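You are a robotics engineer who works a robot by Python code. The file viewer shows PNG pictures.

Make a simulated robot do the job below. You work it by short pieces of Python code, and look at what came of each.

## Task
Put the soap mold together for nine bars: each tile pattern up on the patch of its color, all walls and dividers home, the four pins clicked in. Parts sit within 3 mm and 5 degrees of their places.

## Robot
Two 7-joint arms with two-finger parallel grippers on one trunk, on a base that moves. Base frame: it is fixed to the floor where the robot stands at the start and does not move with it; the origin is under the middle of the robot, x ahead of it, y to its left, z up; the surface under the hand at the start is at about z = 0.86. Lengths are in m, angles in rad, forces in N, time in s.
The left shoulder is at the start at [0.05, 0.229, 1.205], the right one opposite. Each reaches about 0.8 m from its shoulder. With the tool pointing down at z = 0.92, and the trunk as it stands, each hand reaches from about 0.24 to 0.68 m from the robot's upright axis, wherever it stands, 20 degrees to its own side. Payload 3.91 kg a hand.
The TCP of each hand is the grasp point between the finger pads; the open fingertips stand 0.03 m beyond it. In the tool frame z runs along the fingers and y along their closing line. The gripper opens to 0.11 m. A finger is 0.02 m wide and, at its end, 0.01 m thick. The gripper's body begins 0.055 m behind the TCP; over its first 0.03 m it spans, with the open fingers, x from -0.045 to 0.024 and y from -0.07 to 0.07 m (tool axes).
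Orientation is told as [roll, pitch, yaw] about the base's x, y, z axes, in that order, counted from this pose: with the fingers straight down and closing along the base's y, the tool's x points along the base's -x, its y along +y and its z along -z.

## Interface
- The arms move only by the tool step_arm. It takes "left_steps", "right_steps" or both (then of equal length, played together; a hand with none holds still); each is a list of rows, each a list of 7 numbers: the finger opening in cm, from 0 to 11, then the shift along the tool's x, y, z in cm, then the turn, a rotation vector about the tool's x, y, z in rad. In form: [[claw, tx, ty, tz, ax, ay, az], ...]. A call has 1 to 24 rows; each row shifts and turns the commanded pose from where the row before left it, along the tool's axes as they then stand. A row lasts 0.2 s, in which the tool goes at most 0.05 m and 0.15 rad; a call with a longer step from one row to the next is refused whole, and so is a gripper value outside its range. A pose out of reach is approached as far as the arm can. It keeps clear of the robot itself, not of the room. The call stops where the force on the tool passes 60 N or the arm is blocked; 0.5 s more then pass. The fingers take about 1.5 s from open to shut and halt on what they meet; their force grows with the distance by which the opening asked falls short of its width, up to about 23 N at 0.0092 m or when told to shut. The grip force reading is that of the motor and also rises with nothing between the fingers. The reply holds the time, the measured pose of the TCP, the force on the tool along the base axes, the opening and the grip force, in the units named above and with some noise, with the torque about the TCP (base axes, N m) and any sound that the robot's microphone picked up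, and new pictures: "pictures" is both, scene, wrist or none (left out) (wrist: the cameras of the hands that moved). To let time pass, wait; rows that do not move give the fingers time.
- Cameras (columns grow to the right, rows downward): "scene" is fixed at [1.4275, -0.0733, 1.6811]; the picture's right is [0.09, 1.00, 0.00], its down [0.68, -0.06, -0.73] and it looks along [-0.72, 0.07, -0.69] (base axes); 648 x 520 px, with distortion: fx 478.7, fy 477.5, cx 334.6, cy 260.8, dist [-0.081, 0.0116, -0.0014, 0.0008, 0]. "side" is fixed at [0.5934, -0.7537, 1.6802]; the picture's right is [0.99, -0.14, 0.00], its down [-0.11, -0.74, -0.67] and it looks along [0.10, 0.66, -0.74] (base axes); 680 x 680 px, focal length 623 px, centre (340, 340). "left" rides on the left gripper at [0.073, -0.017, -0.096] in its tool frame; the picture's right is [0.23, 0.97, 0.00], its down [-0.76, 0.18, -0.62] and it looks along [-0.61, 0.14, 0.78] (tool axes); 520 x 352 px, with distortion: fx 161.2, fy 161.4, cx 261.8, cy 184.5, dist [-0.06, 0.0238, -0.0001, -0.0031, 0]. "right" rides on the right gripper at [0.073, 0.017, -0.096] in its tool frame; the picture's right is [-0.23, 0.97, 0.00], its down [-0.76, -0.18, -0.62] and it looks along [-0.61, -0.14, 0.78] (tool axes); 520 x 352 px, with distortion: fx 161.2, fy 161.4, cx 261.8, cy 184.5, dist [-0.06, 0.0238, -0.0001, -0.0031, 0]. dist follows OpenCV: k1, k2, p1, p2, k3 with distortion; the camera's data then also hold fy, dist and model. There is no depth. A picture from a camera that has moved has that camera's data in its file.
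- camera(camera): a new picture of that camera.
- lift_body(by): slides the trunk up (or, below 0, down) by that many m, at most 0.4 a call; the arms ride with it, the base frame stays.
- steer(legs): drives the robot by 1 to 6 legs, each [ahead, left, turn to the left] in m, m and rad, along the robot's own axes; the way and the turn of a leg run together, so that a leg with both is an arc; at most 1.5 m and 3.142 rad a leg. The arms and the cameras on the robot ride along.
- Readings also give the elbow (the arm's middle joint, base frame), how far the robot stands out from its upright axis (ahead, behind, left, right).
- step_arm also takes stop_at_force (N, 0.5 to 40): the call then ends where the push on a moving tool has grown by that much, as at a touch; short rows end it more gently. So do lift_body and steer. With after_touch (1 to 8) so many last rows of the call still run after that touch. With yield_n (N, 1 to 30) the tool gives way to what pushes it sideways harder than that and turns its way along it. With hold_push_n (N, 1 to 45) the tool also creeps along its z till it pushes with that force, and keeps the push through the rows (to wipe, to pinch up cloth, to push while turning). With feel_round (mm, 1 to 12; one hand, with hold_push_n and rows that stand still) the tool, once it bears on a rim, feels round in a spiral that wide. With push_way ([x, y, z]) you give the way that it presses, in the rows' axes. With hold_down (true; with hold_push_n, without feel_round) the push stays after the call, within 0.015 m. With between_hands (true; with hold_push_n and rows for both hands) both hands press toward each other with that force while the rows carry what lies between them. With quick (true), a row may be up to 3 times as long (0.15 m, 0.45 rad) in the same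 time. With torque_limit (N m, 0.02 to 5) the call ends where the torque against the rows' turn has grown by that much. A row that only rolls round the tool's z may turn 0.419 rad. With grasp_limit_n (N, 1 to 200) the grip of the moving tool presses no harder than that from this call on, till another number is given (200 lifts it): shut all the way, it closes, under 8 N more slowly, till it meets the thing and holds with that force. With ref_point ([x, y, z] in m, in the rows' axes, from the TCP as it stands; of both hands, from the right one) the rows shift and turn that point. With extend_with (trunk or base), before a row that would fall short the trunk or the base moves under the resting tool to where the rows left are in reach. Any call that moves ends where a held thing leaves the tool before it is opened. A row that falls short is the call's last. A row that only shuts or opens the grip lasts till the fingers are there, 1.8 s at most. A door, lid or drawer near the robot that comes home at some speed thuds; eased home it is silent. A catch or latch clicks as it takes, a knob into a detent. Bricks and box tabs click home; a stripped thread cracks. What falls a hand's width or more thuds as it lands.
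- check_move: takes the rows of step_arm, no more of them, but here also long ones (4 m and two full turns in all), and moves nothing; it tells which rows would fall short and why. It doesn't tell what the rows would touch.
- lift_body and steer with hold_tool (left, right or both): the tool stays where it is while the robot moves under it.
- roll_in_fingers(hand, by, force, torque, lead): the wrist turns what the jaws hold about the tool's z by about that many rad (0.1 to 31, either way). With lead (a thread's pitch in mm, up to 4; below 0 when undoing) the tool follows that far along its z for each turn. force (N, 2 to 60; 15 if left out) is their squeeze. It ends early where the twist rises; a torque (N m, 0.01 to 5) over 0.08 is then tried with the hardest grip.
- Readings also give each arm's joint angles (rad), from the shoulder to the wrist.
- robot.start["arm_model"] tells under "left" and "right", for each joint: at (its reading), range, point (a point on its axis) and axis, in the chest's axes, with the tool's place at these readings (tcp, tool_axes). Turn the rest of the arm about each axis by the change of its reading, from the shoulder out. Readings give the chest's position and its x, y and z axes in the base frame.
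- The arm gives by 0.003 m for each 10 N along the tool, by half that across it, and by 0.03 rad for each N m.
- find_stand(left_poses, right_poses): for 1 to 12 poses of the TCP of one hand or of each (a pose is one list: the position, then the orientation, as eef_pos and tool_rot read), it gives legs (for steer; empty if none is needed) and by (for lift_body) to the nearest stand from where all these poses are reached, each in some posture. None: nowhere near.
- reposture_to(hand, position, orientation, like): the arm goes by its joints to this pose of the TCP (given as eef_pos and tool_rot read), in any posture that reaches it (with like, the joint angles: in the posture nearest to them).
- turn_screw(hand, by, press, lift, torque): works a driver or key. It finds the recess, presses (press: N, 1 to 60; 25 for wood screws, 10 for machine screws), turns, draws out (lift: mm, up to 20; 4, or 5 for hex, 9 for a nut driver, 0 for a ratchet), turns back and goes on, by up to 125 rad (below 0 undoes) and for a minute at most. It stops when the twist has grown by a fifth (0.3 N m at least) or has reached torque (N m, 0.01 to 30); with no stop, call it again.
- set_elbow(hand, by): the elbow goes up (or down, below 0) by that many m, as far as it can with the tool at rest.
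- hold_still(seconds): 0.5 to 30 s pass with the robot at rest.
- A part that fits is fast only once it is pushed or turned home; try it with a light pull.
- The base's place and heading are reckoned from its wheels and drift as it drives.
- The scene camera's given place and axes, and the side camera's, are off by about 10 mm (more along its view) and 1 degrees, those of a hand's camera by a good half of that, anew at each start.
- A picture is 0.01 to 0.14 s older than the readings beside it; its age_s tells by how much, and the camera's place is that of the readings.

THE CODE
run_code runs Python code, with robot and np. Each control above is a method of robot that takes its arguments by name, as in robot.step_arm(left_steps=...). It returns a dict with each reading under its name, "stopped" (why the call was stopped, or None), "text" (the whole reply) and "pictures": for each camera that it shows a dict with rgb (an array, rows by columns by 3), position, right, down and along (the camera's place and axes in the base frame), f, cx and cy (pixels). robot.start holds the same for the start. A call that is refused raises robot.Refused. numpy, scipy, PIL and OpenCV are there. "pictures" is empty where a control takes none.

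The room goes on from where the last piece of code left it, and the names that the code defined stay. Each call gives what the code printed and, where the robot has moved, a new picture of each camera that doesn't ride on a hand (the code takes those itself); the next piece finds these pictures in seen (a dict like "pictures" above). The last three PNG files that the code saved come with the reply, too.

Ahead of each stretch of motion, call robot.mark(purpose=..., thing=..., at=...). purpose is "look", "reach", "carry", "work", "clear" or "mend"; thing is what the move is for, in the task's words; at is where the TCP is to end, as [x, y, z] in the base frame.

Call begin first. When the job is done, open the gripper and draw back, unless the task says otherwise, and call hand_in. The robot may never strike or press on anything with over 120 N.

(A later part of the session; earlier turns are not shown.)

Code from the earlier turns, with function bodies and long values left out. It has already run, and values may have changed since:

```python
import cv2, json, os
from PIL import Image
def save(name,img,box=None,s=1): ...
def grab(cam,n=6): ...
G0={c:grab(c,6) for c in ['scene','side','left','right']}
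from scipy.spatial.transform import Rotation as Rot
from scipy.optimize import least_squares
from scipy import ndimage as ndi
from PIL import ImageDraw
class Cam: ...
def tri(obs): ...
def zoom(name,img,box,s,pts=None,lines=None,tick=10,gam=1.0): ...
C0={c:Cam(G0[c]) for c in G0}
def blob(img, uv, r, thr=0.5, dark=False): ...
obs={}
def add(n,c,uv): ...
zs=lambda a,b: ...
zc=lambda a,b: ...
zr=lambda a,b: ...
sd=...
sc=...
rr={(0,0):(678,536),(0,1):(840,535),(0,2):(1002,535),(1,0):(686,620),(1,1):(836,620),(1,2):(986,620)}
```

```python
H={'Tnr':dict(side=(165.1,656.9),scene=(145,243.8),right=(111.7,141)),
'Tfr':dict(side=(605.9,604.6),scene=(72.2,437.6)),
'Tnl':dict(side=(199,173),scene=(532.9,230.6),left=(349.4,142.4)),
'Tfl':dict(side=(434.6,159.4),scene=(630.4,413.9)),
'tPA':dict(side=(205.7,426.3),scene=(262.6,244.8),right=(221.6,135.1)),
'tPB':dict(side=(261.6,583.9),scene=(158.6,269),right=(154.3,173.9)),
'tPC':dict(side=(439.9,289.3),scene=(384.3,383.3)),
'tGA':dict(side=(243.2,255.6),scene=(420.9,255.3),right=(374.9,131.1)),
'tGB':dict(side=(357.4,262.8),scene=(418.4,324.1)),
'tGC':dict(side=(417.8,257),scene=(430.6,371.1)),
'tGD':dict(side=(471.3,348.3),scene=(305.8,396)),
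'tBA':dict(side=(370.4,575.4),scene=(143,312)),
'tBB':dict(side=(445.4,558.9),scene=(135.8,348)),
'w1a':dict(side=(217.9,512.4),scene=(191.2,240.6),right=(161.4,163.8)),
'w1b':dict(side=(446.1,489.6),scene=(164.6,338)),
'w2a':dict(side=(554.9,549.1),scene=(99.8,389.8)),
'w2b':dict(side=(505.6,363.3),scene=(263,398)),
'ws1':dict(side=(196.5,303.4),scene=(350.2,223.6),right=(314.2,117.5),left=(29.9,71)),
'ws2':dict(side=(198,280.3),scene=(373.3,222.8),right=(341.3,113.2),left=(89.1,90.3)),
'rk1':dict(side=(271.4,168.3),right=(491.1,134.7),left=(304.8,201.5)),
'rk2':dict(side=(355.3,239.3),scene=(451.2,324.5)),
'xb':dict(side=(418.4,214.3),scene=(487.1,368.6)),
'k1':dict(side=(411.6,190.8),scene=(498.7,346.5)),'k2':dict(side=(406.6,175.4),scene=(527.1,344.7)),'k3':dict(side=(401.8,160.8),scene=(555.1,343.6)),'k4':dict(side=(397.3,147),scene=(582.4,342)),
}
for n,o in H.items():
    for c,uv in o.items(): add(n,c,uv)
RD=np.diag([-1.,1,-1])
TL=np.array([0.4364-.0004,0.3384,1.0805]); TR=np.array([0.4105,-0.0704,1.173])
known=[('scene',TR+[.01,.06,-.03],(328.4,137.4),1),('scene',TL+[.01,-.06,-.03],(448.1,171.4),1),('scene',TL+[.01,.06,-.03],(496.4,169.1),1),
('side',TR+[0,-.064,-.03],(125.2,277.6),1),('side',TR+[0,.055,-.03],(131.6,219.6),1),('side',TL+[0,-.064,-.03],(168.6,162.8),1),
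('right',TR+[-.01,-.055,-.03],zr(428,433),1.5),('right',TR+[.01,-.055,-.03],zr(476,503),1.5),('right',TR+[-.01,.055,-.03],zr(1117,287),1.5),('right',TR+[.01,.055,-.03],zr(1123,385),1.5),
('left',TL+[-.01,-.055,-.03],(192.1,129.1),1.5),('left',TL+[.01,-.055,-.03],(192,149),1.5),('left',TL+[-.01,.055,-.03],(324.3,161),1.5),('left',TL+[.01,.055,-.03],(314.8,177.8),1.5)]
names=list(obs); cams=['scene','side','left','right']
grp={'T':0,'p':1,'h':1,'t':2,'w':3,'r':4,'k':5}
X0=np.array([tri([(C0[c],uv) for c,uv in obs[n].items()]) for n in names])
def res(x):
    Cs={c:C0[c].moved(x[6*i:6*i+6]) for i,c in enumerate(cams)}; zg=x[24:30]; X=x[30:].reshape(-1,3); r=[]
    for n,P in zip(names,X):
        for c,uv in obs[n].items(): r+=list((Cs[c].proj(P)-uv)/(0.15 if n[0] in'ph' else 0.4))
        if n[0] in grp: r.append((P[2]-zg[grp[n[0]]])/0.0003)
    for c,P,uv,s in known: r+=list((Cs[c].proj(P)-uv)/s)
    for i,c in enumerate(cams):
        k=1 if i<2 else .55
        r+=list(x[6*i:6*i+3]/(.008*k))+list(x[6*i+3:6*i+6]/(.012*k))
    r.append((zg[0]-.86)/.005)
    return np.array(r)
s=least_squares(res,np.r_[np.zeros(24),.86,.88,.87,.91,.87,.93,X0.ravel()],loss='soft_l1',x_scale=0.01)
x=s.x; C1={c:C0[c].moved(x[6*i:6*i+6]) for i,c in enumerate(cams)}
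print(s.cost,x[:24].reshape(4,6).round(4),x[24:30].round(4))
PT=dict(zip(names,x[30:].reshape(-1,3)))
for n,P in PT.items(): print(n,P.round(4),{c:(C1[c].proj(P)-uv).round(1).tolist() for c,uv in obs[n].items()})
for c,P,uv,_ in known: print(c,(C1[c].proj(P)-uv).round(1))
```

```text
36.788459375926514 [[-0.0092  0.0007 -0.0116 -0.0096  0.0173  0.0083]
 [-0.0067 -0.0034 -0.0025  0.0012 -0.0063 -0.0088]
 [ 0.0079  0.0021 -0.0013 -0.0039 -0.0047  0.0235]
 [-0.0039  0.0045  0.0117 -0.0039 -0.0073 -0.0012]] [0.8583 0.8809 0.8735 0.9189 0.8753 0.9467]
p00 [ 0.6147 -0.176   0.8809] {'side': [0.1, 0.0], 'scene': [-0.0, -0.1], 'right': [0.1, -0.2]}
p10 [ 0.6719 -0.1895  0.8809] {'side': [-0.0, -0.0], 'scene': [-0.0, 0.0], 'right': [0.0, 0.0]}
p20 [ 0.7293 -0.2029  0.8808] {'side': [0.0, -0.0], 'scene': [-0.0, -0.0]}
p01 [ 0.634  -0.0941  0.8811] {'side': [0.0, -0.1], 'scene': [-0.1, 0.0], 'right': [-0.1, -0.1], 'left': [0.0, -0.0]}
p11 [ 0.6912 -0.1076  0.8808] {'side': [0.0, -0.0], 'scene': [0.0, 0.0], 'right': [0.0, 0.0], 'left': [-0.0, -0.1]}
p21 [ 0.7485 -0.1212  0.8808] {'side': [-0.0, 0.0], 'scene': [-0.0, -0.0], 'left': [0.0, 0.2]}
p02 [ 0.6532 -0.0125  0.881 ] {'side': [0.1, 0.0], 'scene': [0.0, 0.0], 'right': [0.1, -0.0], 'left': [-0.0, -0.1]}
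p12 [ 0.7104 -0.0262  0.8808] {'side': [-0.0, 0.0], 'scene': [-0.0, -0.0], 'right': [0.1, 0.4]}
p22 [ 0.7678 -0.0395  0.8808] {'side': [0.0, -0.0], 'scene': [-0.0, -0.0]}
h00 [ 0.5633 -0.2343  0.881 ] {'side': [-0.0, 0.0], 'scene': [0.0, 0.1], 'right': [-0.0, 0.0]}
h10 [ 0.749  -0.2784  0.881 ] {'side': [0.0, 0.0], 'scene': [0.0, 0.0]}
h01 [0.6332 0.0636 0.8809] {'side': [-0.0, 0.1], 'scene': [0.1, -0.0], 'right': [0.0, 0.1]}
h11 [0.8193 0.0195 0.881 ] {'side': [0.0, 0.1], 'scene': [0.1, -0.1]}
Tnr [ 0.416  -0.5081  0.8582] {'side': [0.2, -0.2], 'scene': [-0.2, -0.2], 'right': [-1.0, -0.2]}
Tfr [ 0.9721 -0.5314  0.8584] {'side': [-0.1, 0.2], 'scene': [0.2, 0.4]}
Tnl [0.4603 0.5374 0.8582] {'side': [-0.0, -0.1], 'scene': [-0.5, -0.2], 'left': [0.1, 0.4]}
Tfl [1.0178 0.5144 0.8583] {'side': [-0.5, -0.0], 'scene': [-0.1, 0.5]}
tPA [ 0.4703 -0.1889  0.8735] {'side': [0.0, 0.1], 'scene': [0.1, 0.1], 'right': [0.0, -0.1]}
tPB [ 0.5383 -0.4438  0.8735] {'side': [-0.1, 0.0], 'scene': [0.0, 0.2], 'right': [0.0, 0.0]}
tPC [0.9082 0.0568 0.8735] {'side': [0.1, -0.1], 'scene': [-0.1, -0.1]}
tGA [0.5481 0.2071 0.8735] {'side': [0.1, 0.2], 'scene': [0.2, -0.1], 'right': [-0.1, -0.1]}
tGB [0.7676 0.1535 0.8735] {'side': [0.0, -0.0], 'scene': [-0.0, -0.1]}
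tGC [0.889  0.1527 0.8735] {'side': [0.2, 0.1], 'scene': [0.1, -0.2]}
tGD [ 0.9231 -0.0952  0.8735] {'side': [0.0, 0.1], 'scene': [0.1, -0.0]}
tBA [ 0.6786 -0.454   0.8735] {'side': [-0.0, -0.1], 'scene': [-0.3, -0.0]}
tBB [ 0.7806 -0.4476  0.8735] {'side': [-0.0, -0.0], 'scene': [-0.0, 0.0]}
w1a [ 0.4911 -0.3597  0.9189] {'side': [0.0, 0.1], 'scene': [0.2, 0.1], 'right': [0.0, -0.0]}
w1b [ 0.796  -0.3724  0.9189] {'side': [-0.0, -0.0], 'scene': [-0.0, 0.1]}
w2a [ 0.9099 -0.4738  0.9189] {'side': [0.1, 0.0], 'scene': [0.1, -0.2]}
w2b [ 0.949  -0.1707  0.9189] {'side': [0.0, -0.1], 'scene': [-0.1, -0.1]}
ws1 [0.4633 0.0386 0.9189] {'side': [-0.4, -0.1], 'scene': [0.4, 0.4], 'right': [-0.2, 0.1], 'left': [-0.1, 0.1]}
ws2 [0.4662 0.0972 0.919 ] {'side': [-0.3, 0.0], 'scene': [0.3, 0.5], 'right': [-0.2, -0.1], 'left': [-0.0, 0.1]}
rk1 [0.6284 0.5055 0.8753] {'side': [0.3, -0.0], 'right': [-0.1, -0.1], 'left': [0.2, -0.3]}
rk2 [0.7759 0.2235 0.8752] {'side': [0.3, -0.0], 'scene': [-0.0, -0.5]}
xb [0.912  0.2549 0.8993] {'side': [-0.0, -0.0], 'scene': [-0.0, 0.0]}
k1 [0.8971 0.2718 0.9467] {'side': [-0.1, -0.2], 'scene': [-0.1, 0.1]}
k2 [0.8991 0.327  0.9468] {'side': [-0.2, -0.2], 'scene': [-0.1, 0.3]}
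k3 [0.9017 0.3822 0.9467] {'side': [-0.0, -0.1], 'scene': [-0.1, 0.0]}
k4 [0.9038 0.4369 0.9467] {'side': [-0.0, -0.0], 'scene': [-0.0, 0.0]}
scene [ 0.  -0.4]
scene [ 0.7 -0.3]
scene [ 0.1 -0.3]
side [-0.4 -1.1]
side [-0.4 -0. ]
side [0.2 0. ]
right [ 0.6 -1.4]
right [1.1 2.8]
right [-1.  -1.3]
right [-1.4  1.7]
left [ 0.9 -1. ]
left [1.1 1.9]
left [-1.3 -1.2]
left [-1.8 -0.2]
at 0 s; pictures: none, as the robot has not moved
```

```python
def Rz(a): return Rot.from_rotvec([0,0,a]).as_matrix()
def rect(name,cam,img,O,ex,ey,ext,s=5,tick=10,gam=1.0,lines=None):
    # plane O+a*ex+b*ey ; a to the right, b up; ext=(a0,a1,b0,b1) mm; s px per mm
    a0,a1,b0,b1=ext; a=np.arange(a0,a1,1/s); b=np.arange(b1,b0,-1/s)
    A,B=np.meshgrid(a,b); X=np.array(O)+A[...,None]*np.array(ex)/1000+B[...,None]*np.array(ey)/1000
    uv=cam.proj(X).astype(np.float32)
    o=cv2.remap(img.astype(np.float32),uv[...,0],uv[...,1],cv2.INTER_CUBIC)
    im=Image.fromarray((np.clip(o/255,0,1)**gam*255).astype(np.uint8)); D=ImageDraw.Draw(im)
    for t in range(int(np.ceil(a0/tick))*tick,int(a1),tick):
        D.line([((t-a0)*s,0),((t-a0)*s,8)],fill=(255,255,0)); D.text(((t-a0)*s+2,8),str(t),fill=(255,255,0))
    for t in range(int(np.ceil(b0/tick))*tick,int(b1),tick):
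        D.line([(0,(b1-t)*s),(8,(b1-t)*s)],fill=(255,255,0)); D.text((10,(b1-t)*s-5),str(t),fill=(255,255,0))
    for L in (lines or []): D.line([((q[0]-a0)*s,(b1-q[1])*s) for q in L],fill=(0,255,255))
    if name: im.save(name)
    return im
def stack(name,ims,h=False):
    if h: W=sum(i.width for i in ims); Hh=max(i.height for i in ims)
    else: W=max(i.width for i in ims); Hh=sum(i.height for i in ims)
    o=Image.new('RGB',(W,Hh)); k=0
    for i in ims:
        o.paste(i,(k,0) if h else (0,k)); k+=i.width if h else i.height
    if name: o.save(name)
    return o
bc=PT['p11']; d=PT['h11']+PT['h01']-PT['h10']-PT['h00']; byaw=np.arctan2(d[1],d[0])-np.pi/2; print(np.degrees(byaw))
Rb=Rz(byaw)
rect('a.png',C1['side'],G0['side']['f32'],bc,Rb[:,1],-Rb[:,0],(-190,190,-135,135),5,gam=.7)
def wallv(a,b,cam):
    ex=(b-a)/np.linalg.norm(b-a); ey=np.cross([0,0,1],ex); print(np.linalg.norm(b-a))
    return rect(None,C1[cam],G0[cam]['f32'],(a+b)/2,ex,ey,(-180,180,-25,25),5)
stack('b.png',[wallv(PT['w1a'],PT['w1b'],'side'),wallv(PT['w2a'],PT['w2b'],'side'),wallv(PT['w2a'],PT['w2b'],'scene'),wallv(PT['ws1'],PT['ws2'],'side'),wallv(PT['ws1'],PT['ws2'],'left'),wallv(PT['ws1'],PT['ws2'],'right')])
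ims=[rect(None,C1['side'],G0['side']['f32'],PT[n],[1,0,0],[0,1,0],(-45,45,-45,45),5) for n in PT if n[0]=='t']
stack('c.png',[stack(None,ims[i:i+3],True) for i in(0,3,6)])
```

```text
-13.233627085636188
0.3051339465117752
0.3055373740914385
0.3055373740914385
0.05862686405923802
0.05862686405923802
0.05862686405923802
at 0 s; pictures: a.png, b.png, c.png
```

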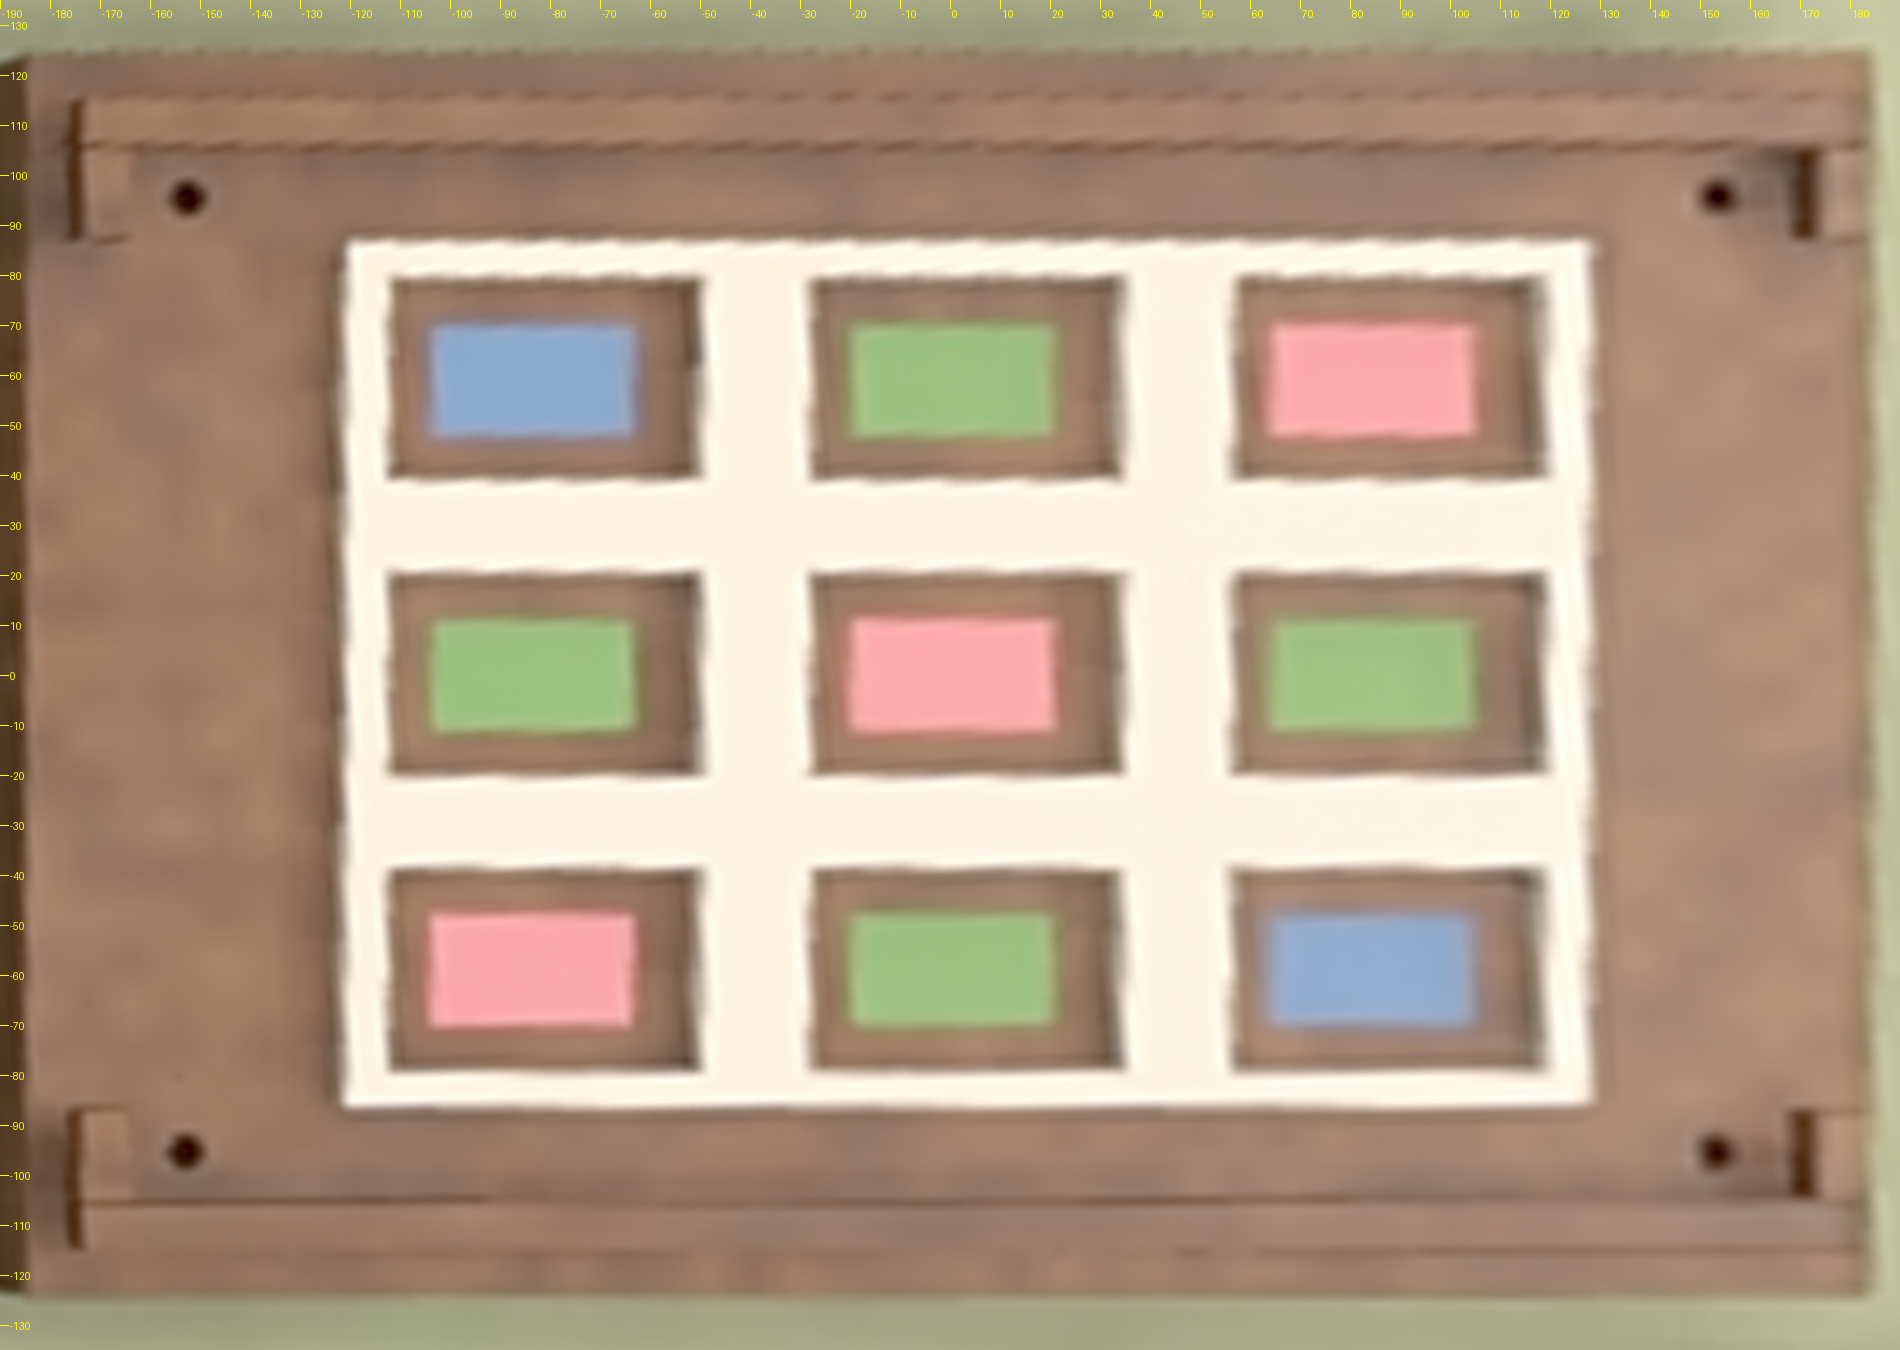

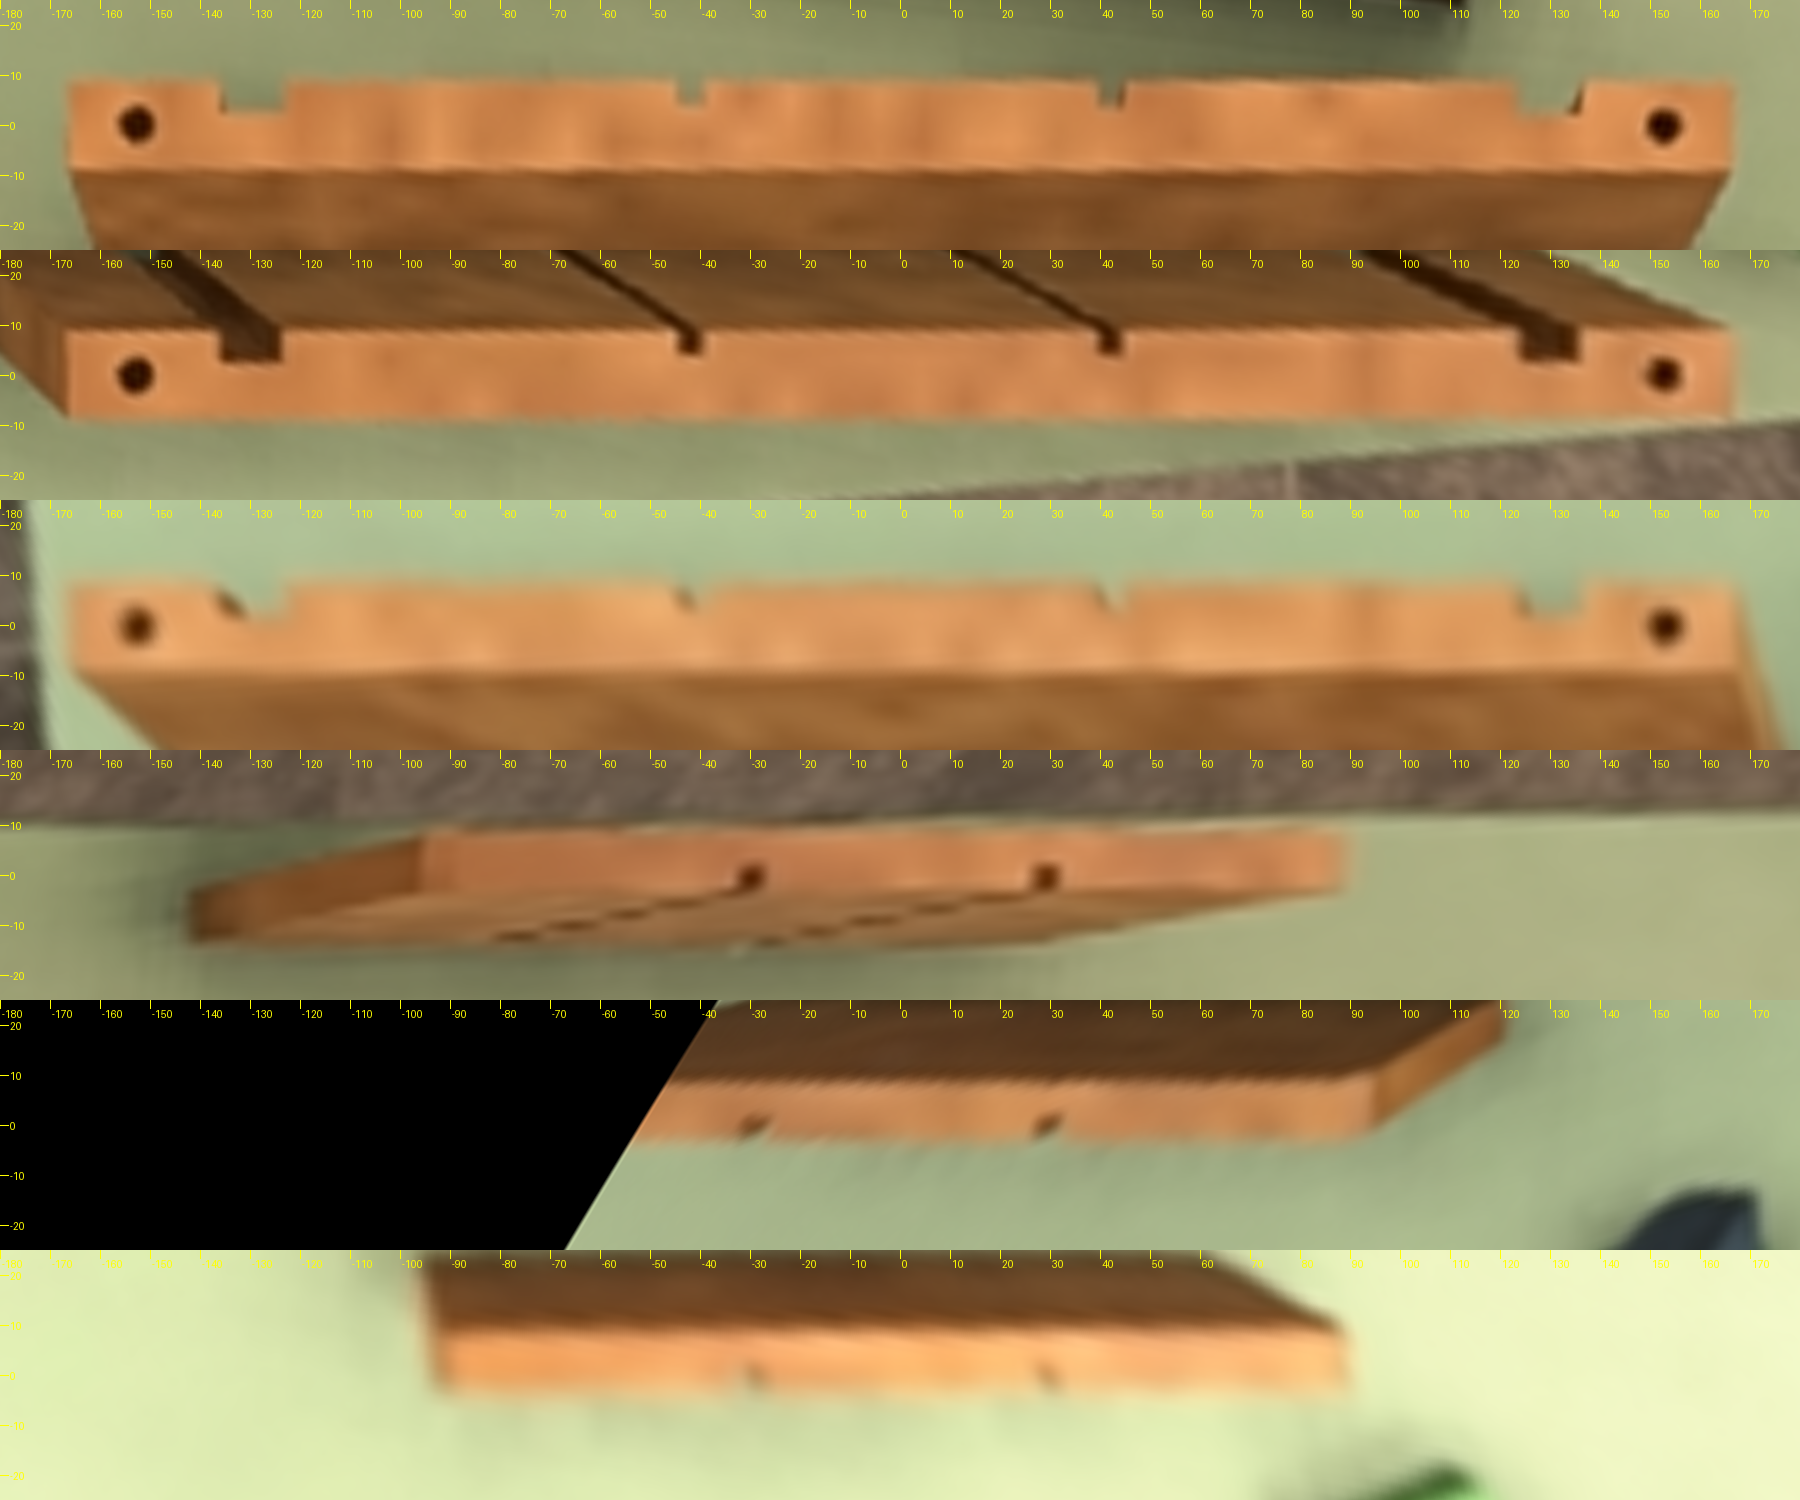

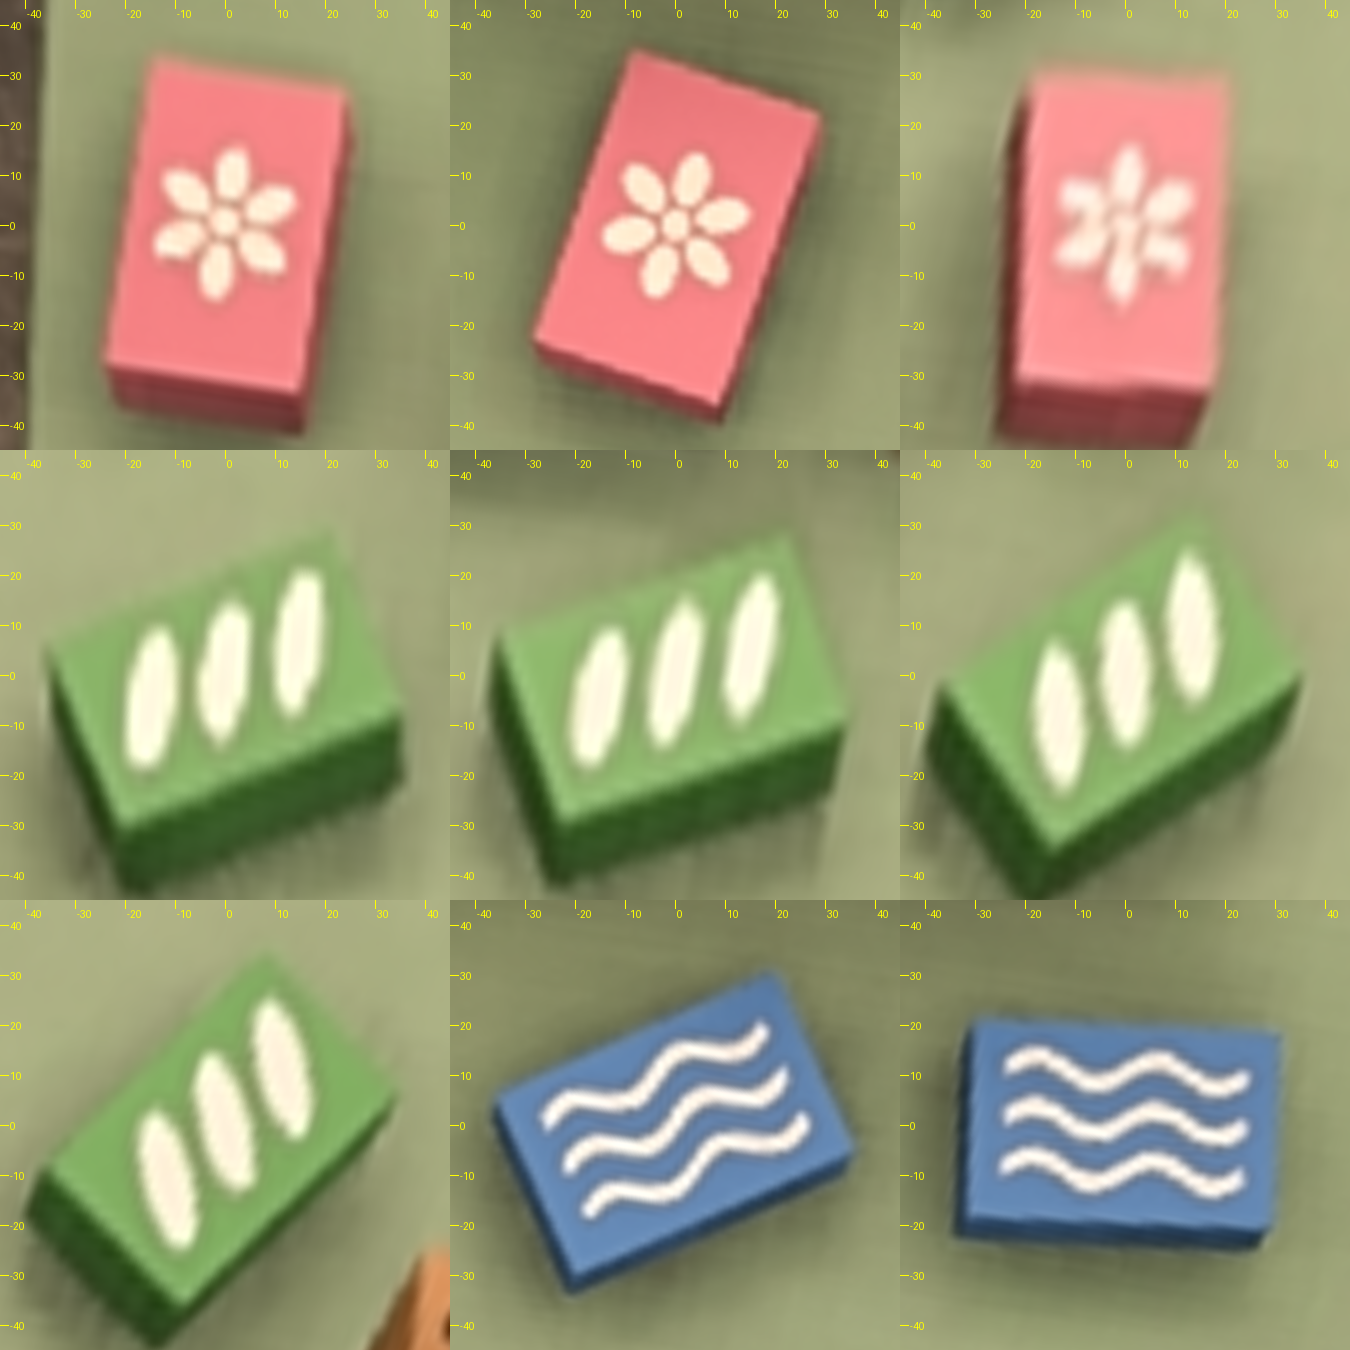

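```python
zA=lambda a,b:(350+(a+.5)/6-.5,220+(b+.5)/6-.5)
zB=lambda a,b:(160+(a+.5)/5-.5,140+(b+.5)/5-.5)
zR=lambda a,b:(330+(a+.5)/7-.5,40+(b+.5)/7-.5)
D_={'d1a':dict(scene=zA(563,267),side=zB(609,435),right=zR(412,860)),'d1b':dict(scene=zA(1203,245),side=zB(583,80),right=zR(1212,741)),
'd2a':dict(scene=zA(588,346),side=zB(722,424),right=zR(380,952)),'d2b':dict(scene=zA(1249,325),side=zB(683,75),right=zR(1098,853)),
'd3a':dict(scene=zA(713,431),side=zB(826,362),right=zR(440,1020)),'d3b':dict(scene=zA(1199,412),side=zB(789,115),right=zR(905,961)),
'd4a':dict(scene=zA(745,522),side=zB(936,353)),'d4b':dict(scene=zA(1245,501),side=zB(890,110),right=zR(835,1042)),
's2a':dict(scene=zA(627,646),side=zB(1098,417)),'s2b':dict(scene=zA(1155,618),side=zB(1034,163))}
for n,o in D_.items():
    X=tri([(C1[c],uv) for c,uv in o.items()]); PT[n]=X; print(n,X.round(4),{c:(C1[c].proj(X)-uv).round(1).tolist() for c,uv in o.items()})
ims=[]
for k in['d1','d2','d3','d4']:
    a,b=PT[k+'a'],PT[k+'b']; ex=(b-a); ex[2]=0; print(k,np.linalg.norm(ex),np.degrees(np.arctan2(ex[1],ex[0]))); ex/=np.linalg.norm(ex)
    O=(a+b)/2; O[2]=.8583
    ims.append(rect(None,C1['scene'],G0['scene']['f32'],O,ex,[0,0,1],(-150,150,0,95),4))
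stack('a.png',ims)
O=(PT['k2']+PT['k3'])/2; O[2]=.8583; ex=PT['k4']-PT['k1']; ex/=np.linalg.norm(ex)
i1=rect(None,C1['scene'],G0['scene']['f32'],O,ex,[0,0,1],(-120,120,0,120),5)
O=PT['k1'].copy(); O[2]=.8583; d=O-C1['side'].pos; d[2]=0; d/=np.linalg.norm(d)
i2=rect(None,C1['side'],G0['side']['f32'],O,[d[1],-d[0],0],[0,0,1],(-50,50,0,120),5)
stack('b.png',[i1,i2],True)
zoom('c.png',G0['side']['rgb'],(0,200,200,680),3,gam=.6)
for n,uv in {'hipfront':(325,152),'hipR':(278,145),'hipL':(368,140)}.items(): print(n,[C1['scene'].onz(uv,z).round(3) for z in(.8,.85,.9)])
```

```text
d1a [0.6284 0.2375 0.9136] {'scene': [-0.2, 0.3], 'side': [-0.2, -0.2], 'right': [0.1, 0.0]}
d1b [0.6398 0.4944 0.9141] {'scene': [0.2, -0.0], 'side': [-0.4, -0.1], 'right': [-0.8, 0.2]}
d2a [0.673  0.2357 0.9145] {'scene': [-0.1, 0.2], 'side': [-0.3, 0.1], 'right': [0.3, 0.2]}
d2b [0.6853 0.4931 0.9136] {'scene': [0.0, 0.1], 'side': [-0.1, -0.1], 'right': [-0.2, 0.0]}
d3a [0.7195 0.2714 0.9134] {'scene': [0.2, 0.0], 'side': [-0.3, 0.1], 'right': [-0.1, 0.1]}
d3b [0.7284 0.4545 0.9137] {'scene': [0.0, 0.1], 'side': [-0.2, -0.3], 'right': [-0.4, -0.0]}
d4a [0.765  0.2693 0.9145] {'scene': [0.1, -0.1], 'side': [0.1, 0.1]}
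d4b [0.7737 0.4519 0.9135] {'scene': [-0.3, 0.3], 'side': [-0.0, -0.3], 'right': [0.2, -0.0]}
s2a [0.8203 0.211  0.9199] {'scene': [0.2, -0.3], 'side': [0.2, 0.3]}
s2b [0.8276 0.3942 0.9188] {'scene': [-0.3, 0.4], 'side': [-0.3, -0.4]}
d1 0.2571491166226909 87.44123287495717
d2 0.2577102662117769 87.26333981557299
d3 0.1832870558372833 87.20695047944291
d4 0.18274942952021445 87.24811499429198
hipfront [array([-0.117,  0.01 ,  0.8  ]), array([-0.029,  0.005,  0.85 ]), array([0.059, 0.   , 0.9  ])]
hipR [array([-0.188, -0.16 ,  0.8  ]), array([-0.095, -0.155,  0.85 ]), array([-0.003, -0.15 ,  0.9  ])]
hipL [array([-0.191,  0.176,  0.8  ]), array([-0.098,  0.162,  0.85 ]), array([-0.006,  0.147,  0.9  ])]
at 0 s; pictures: a.png, b.png, c.png
```

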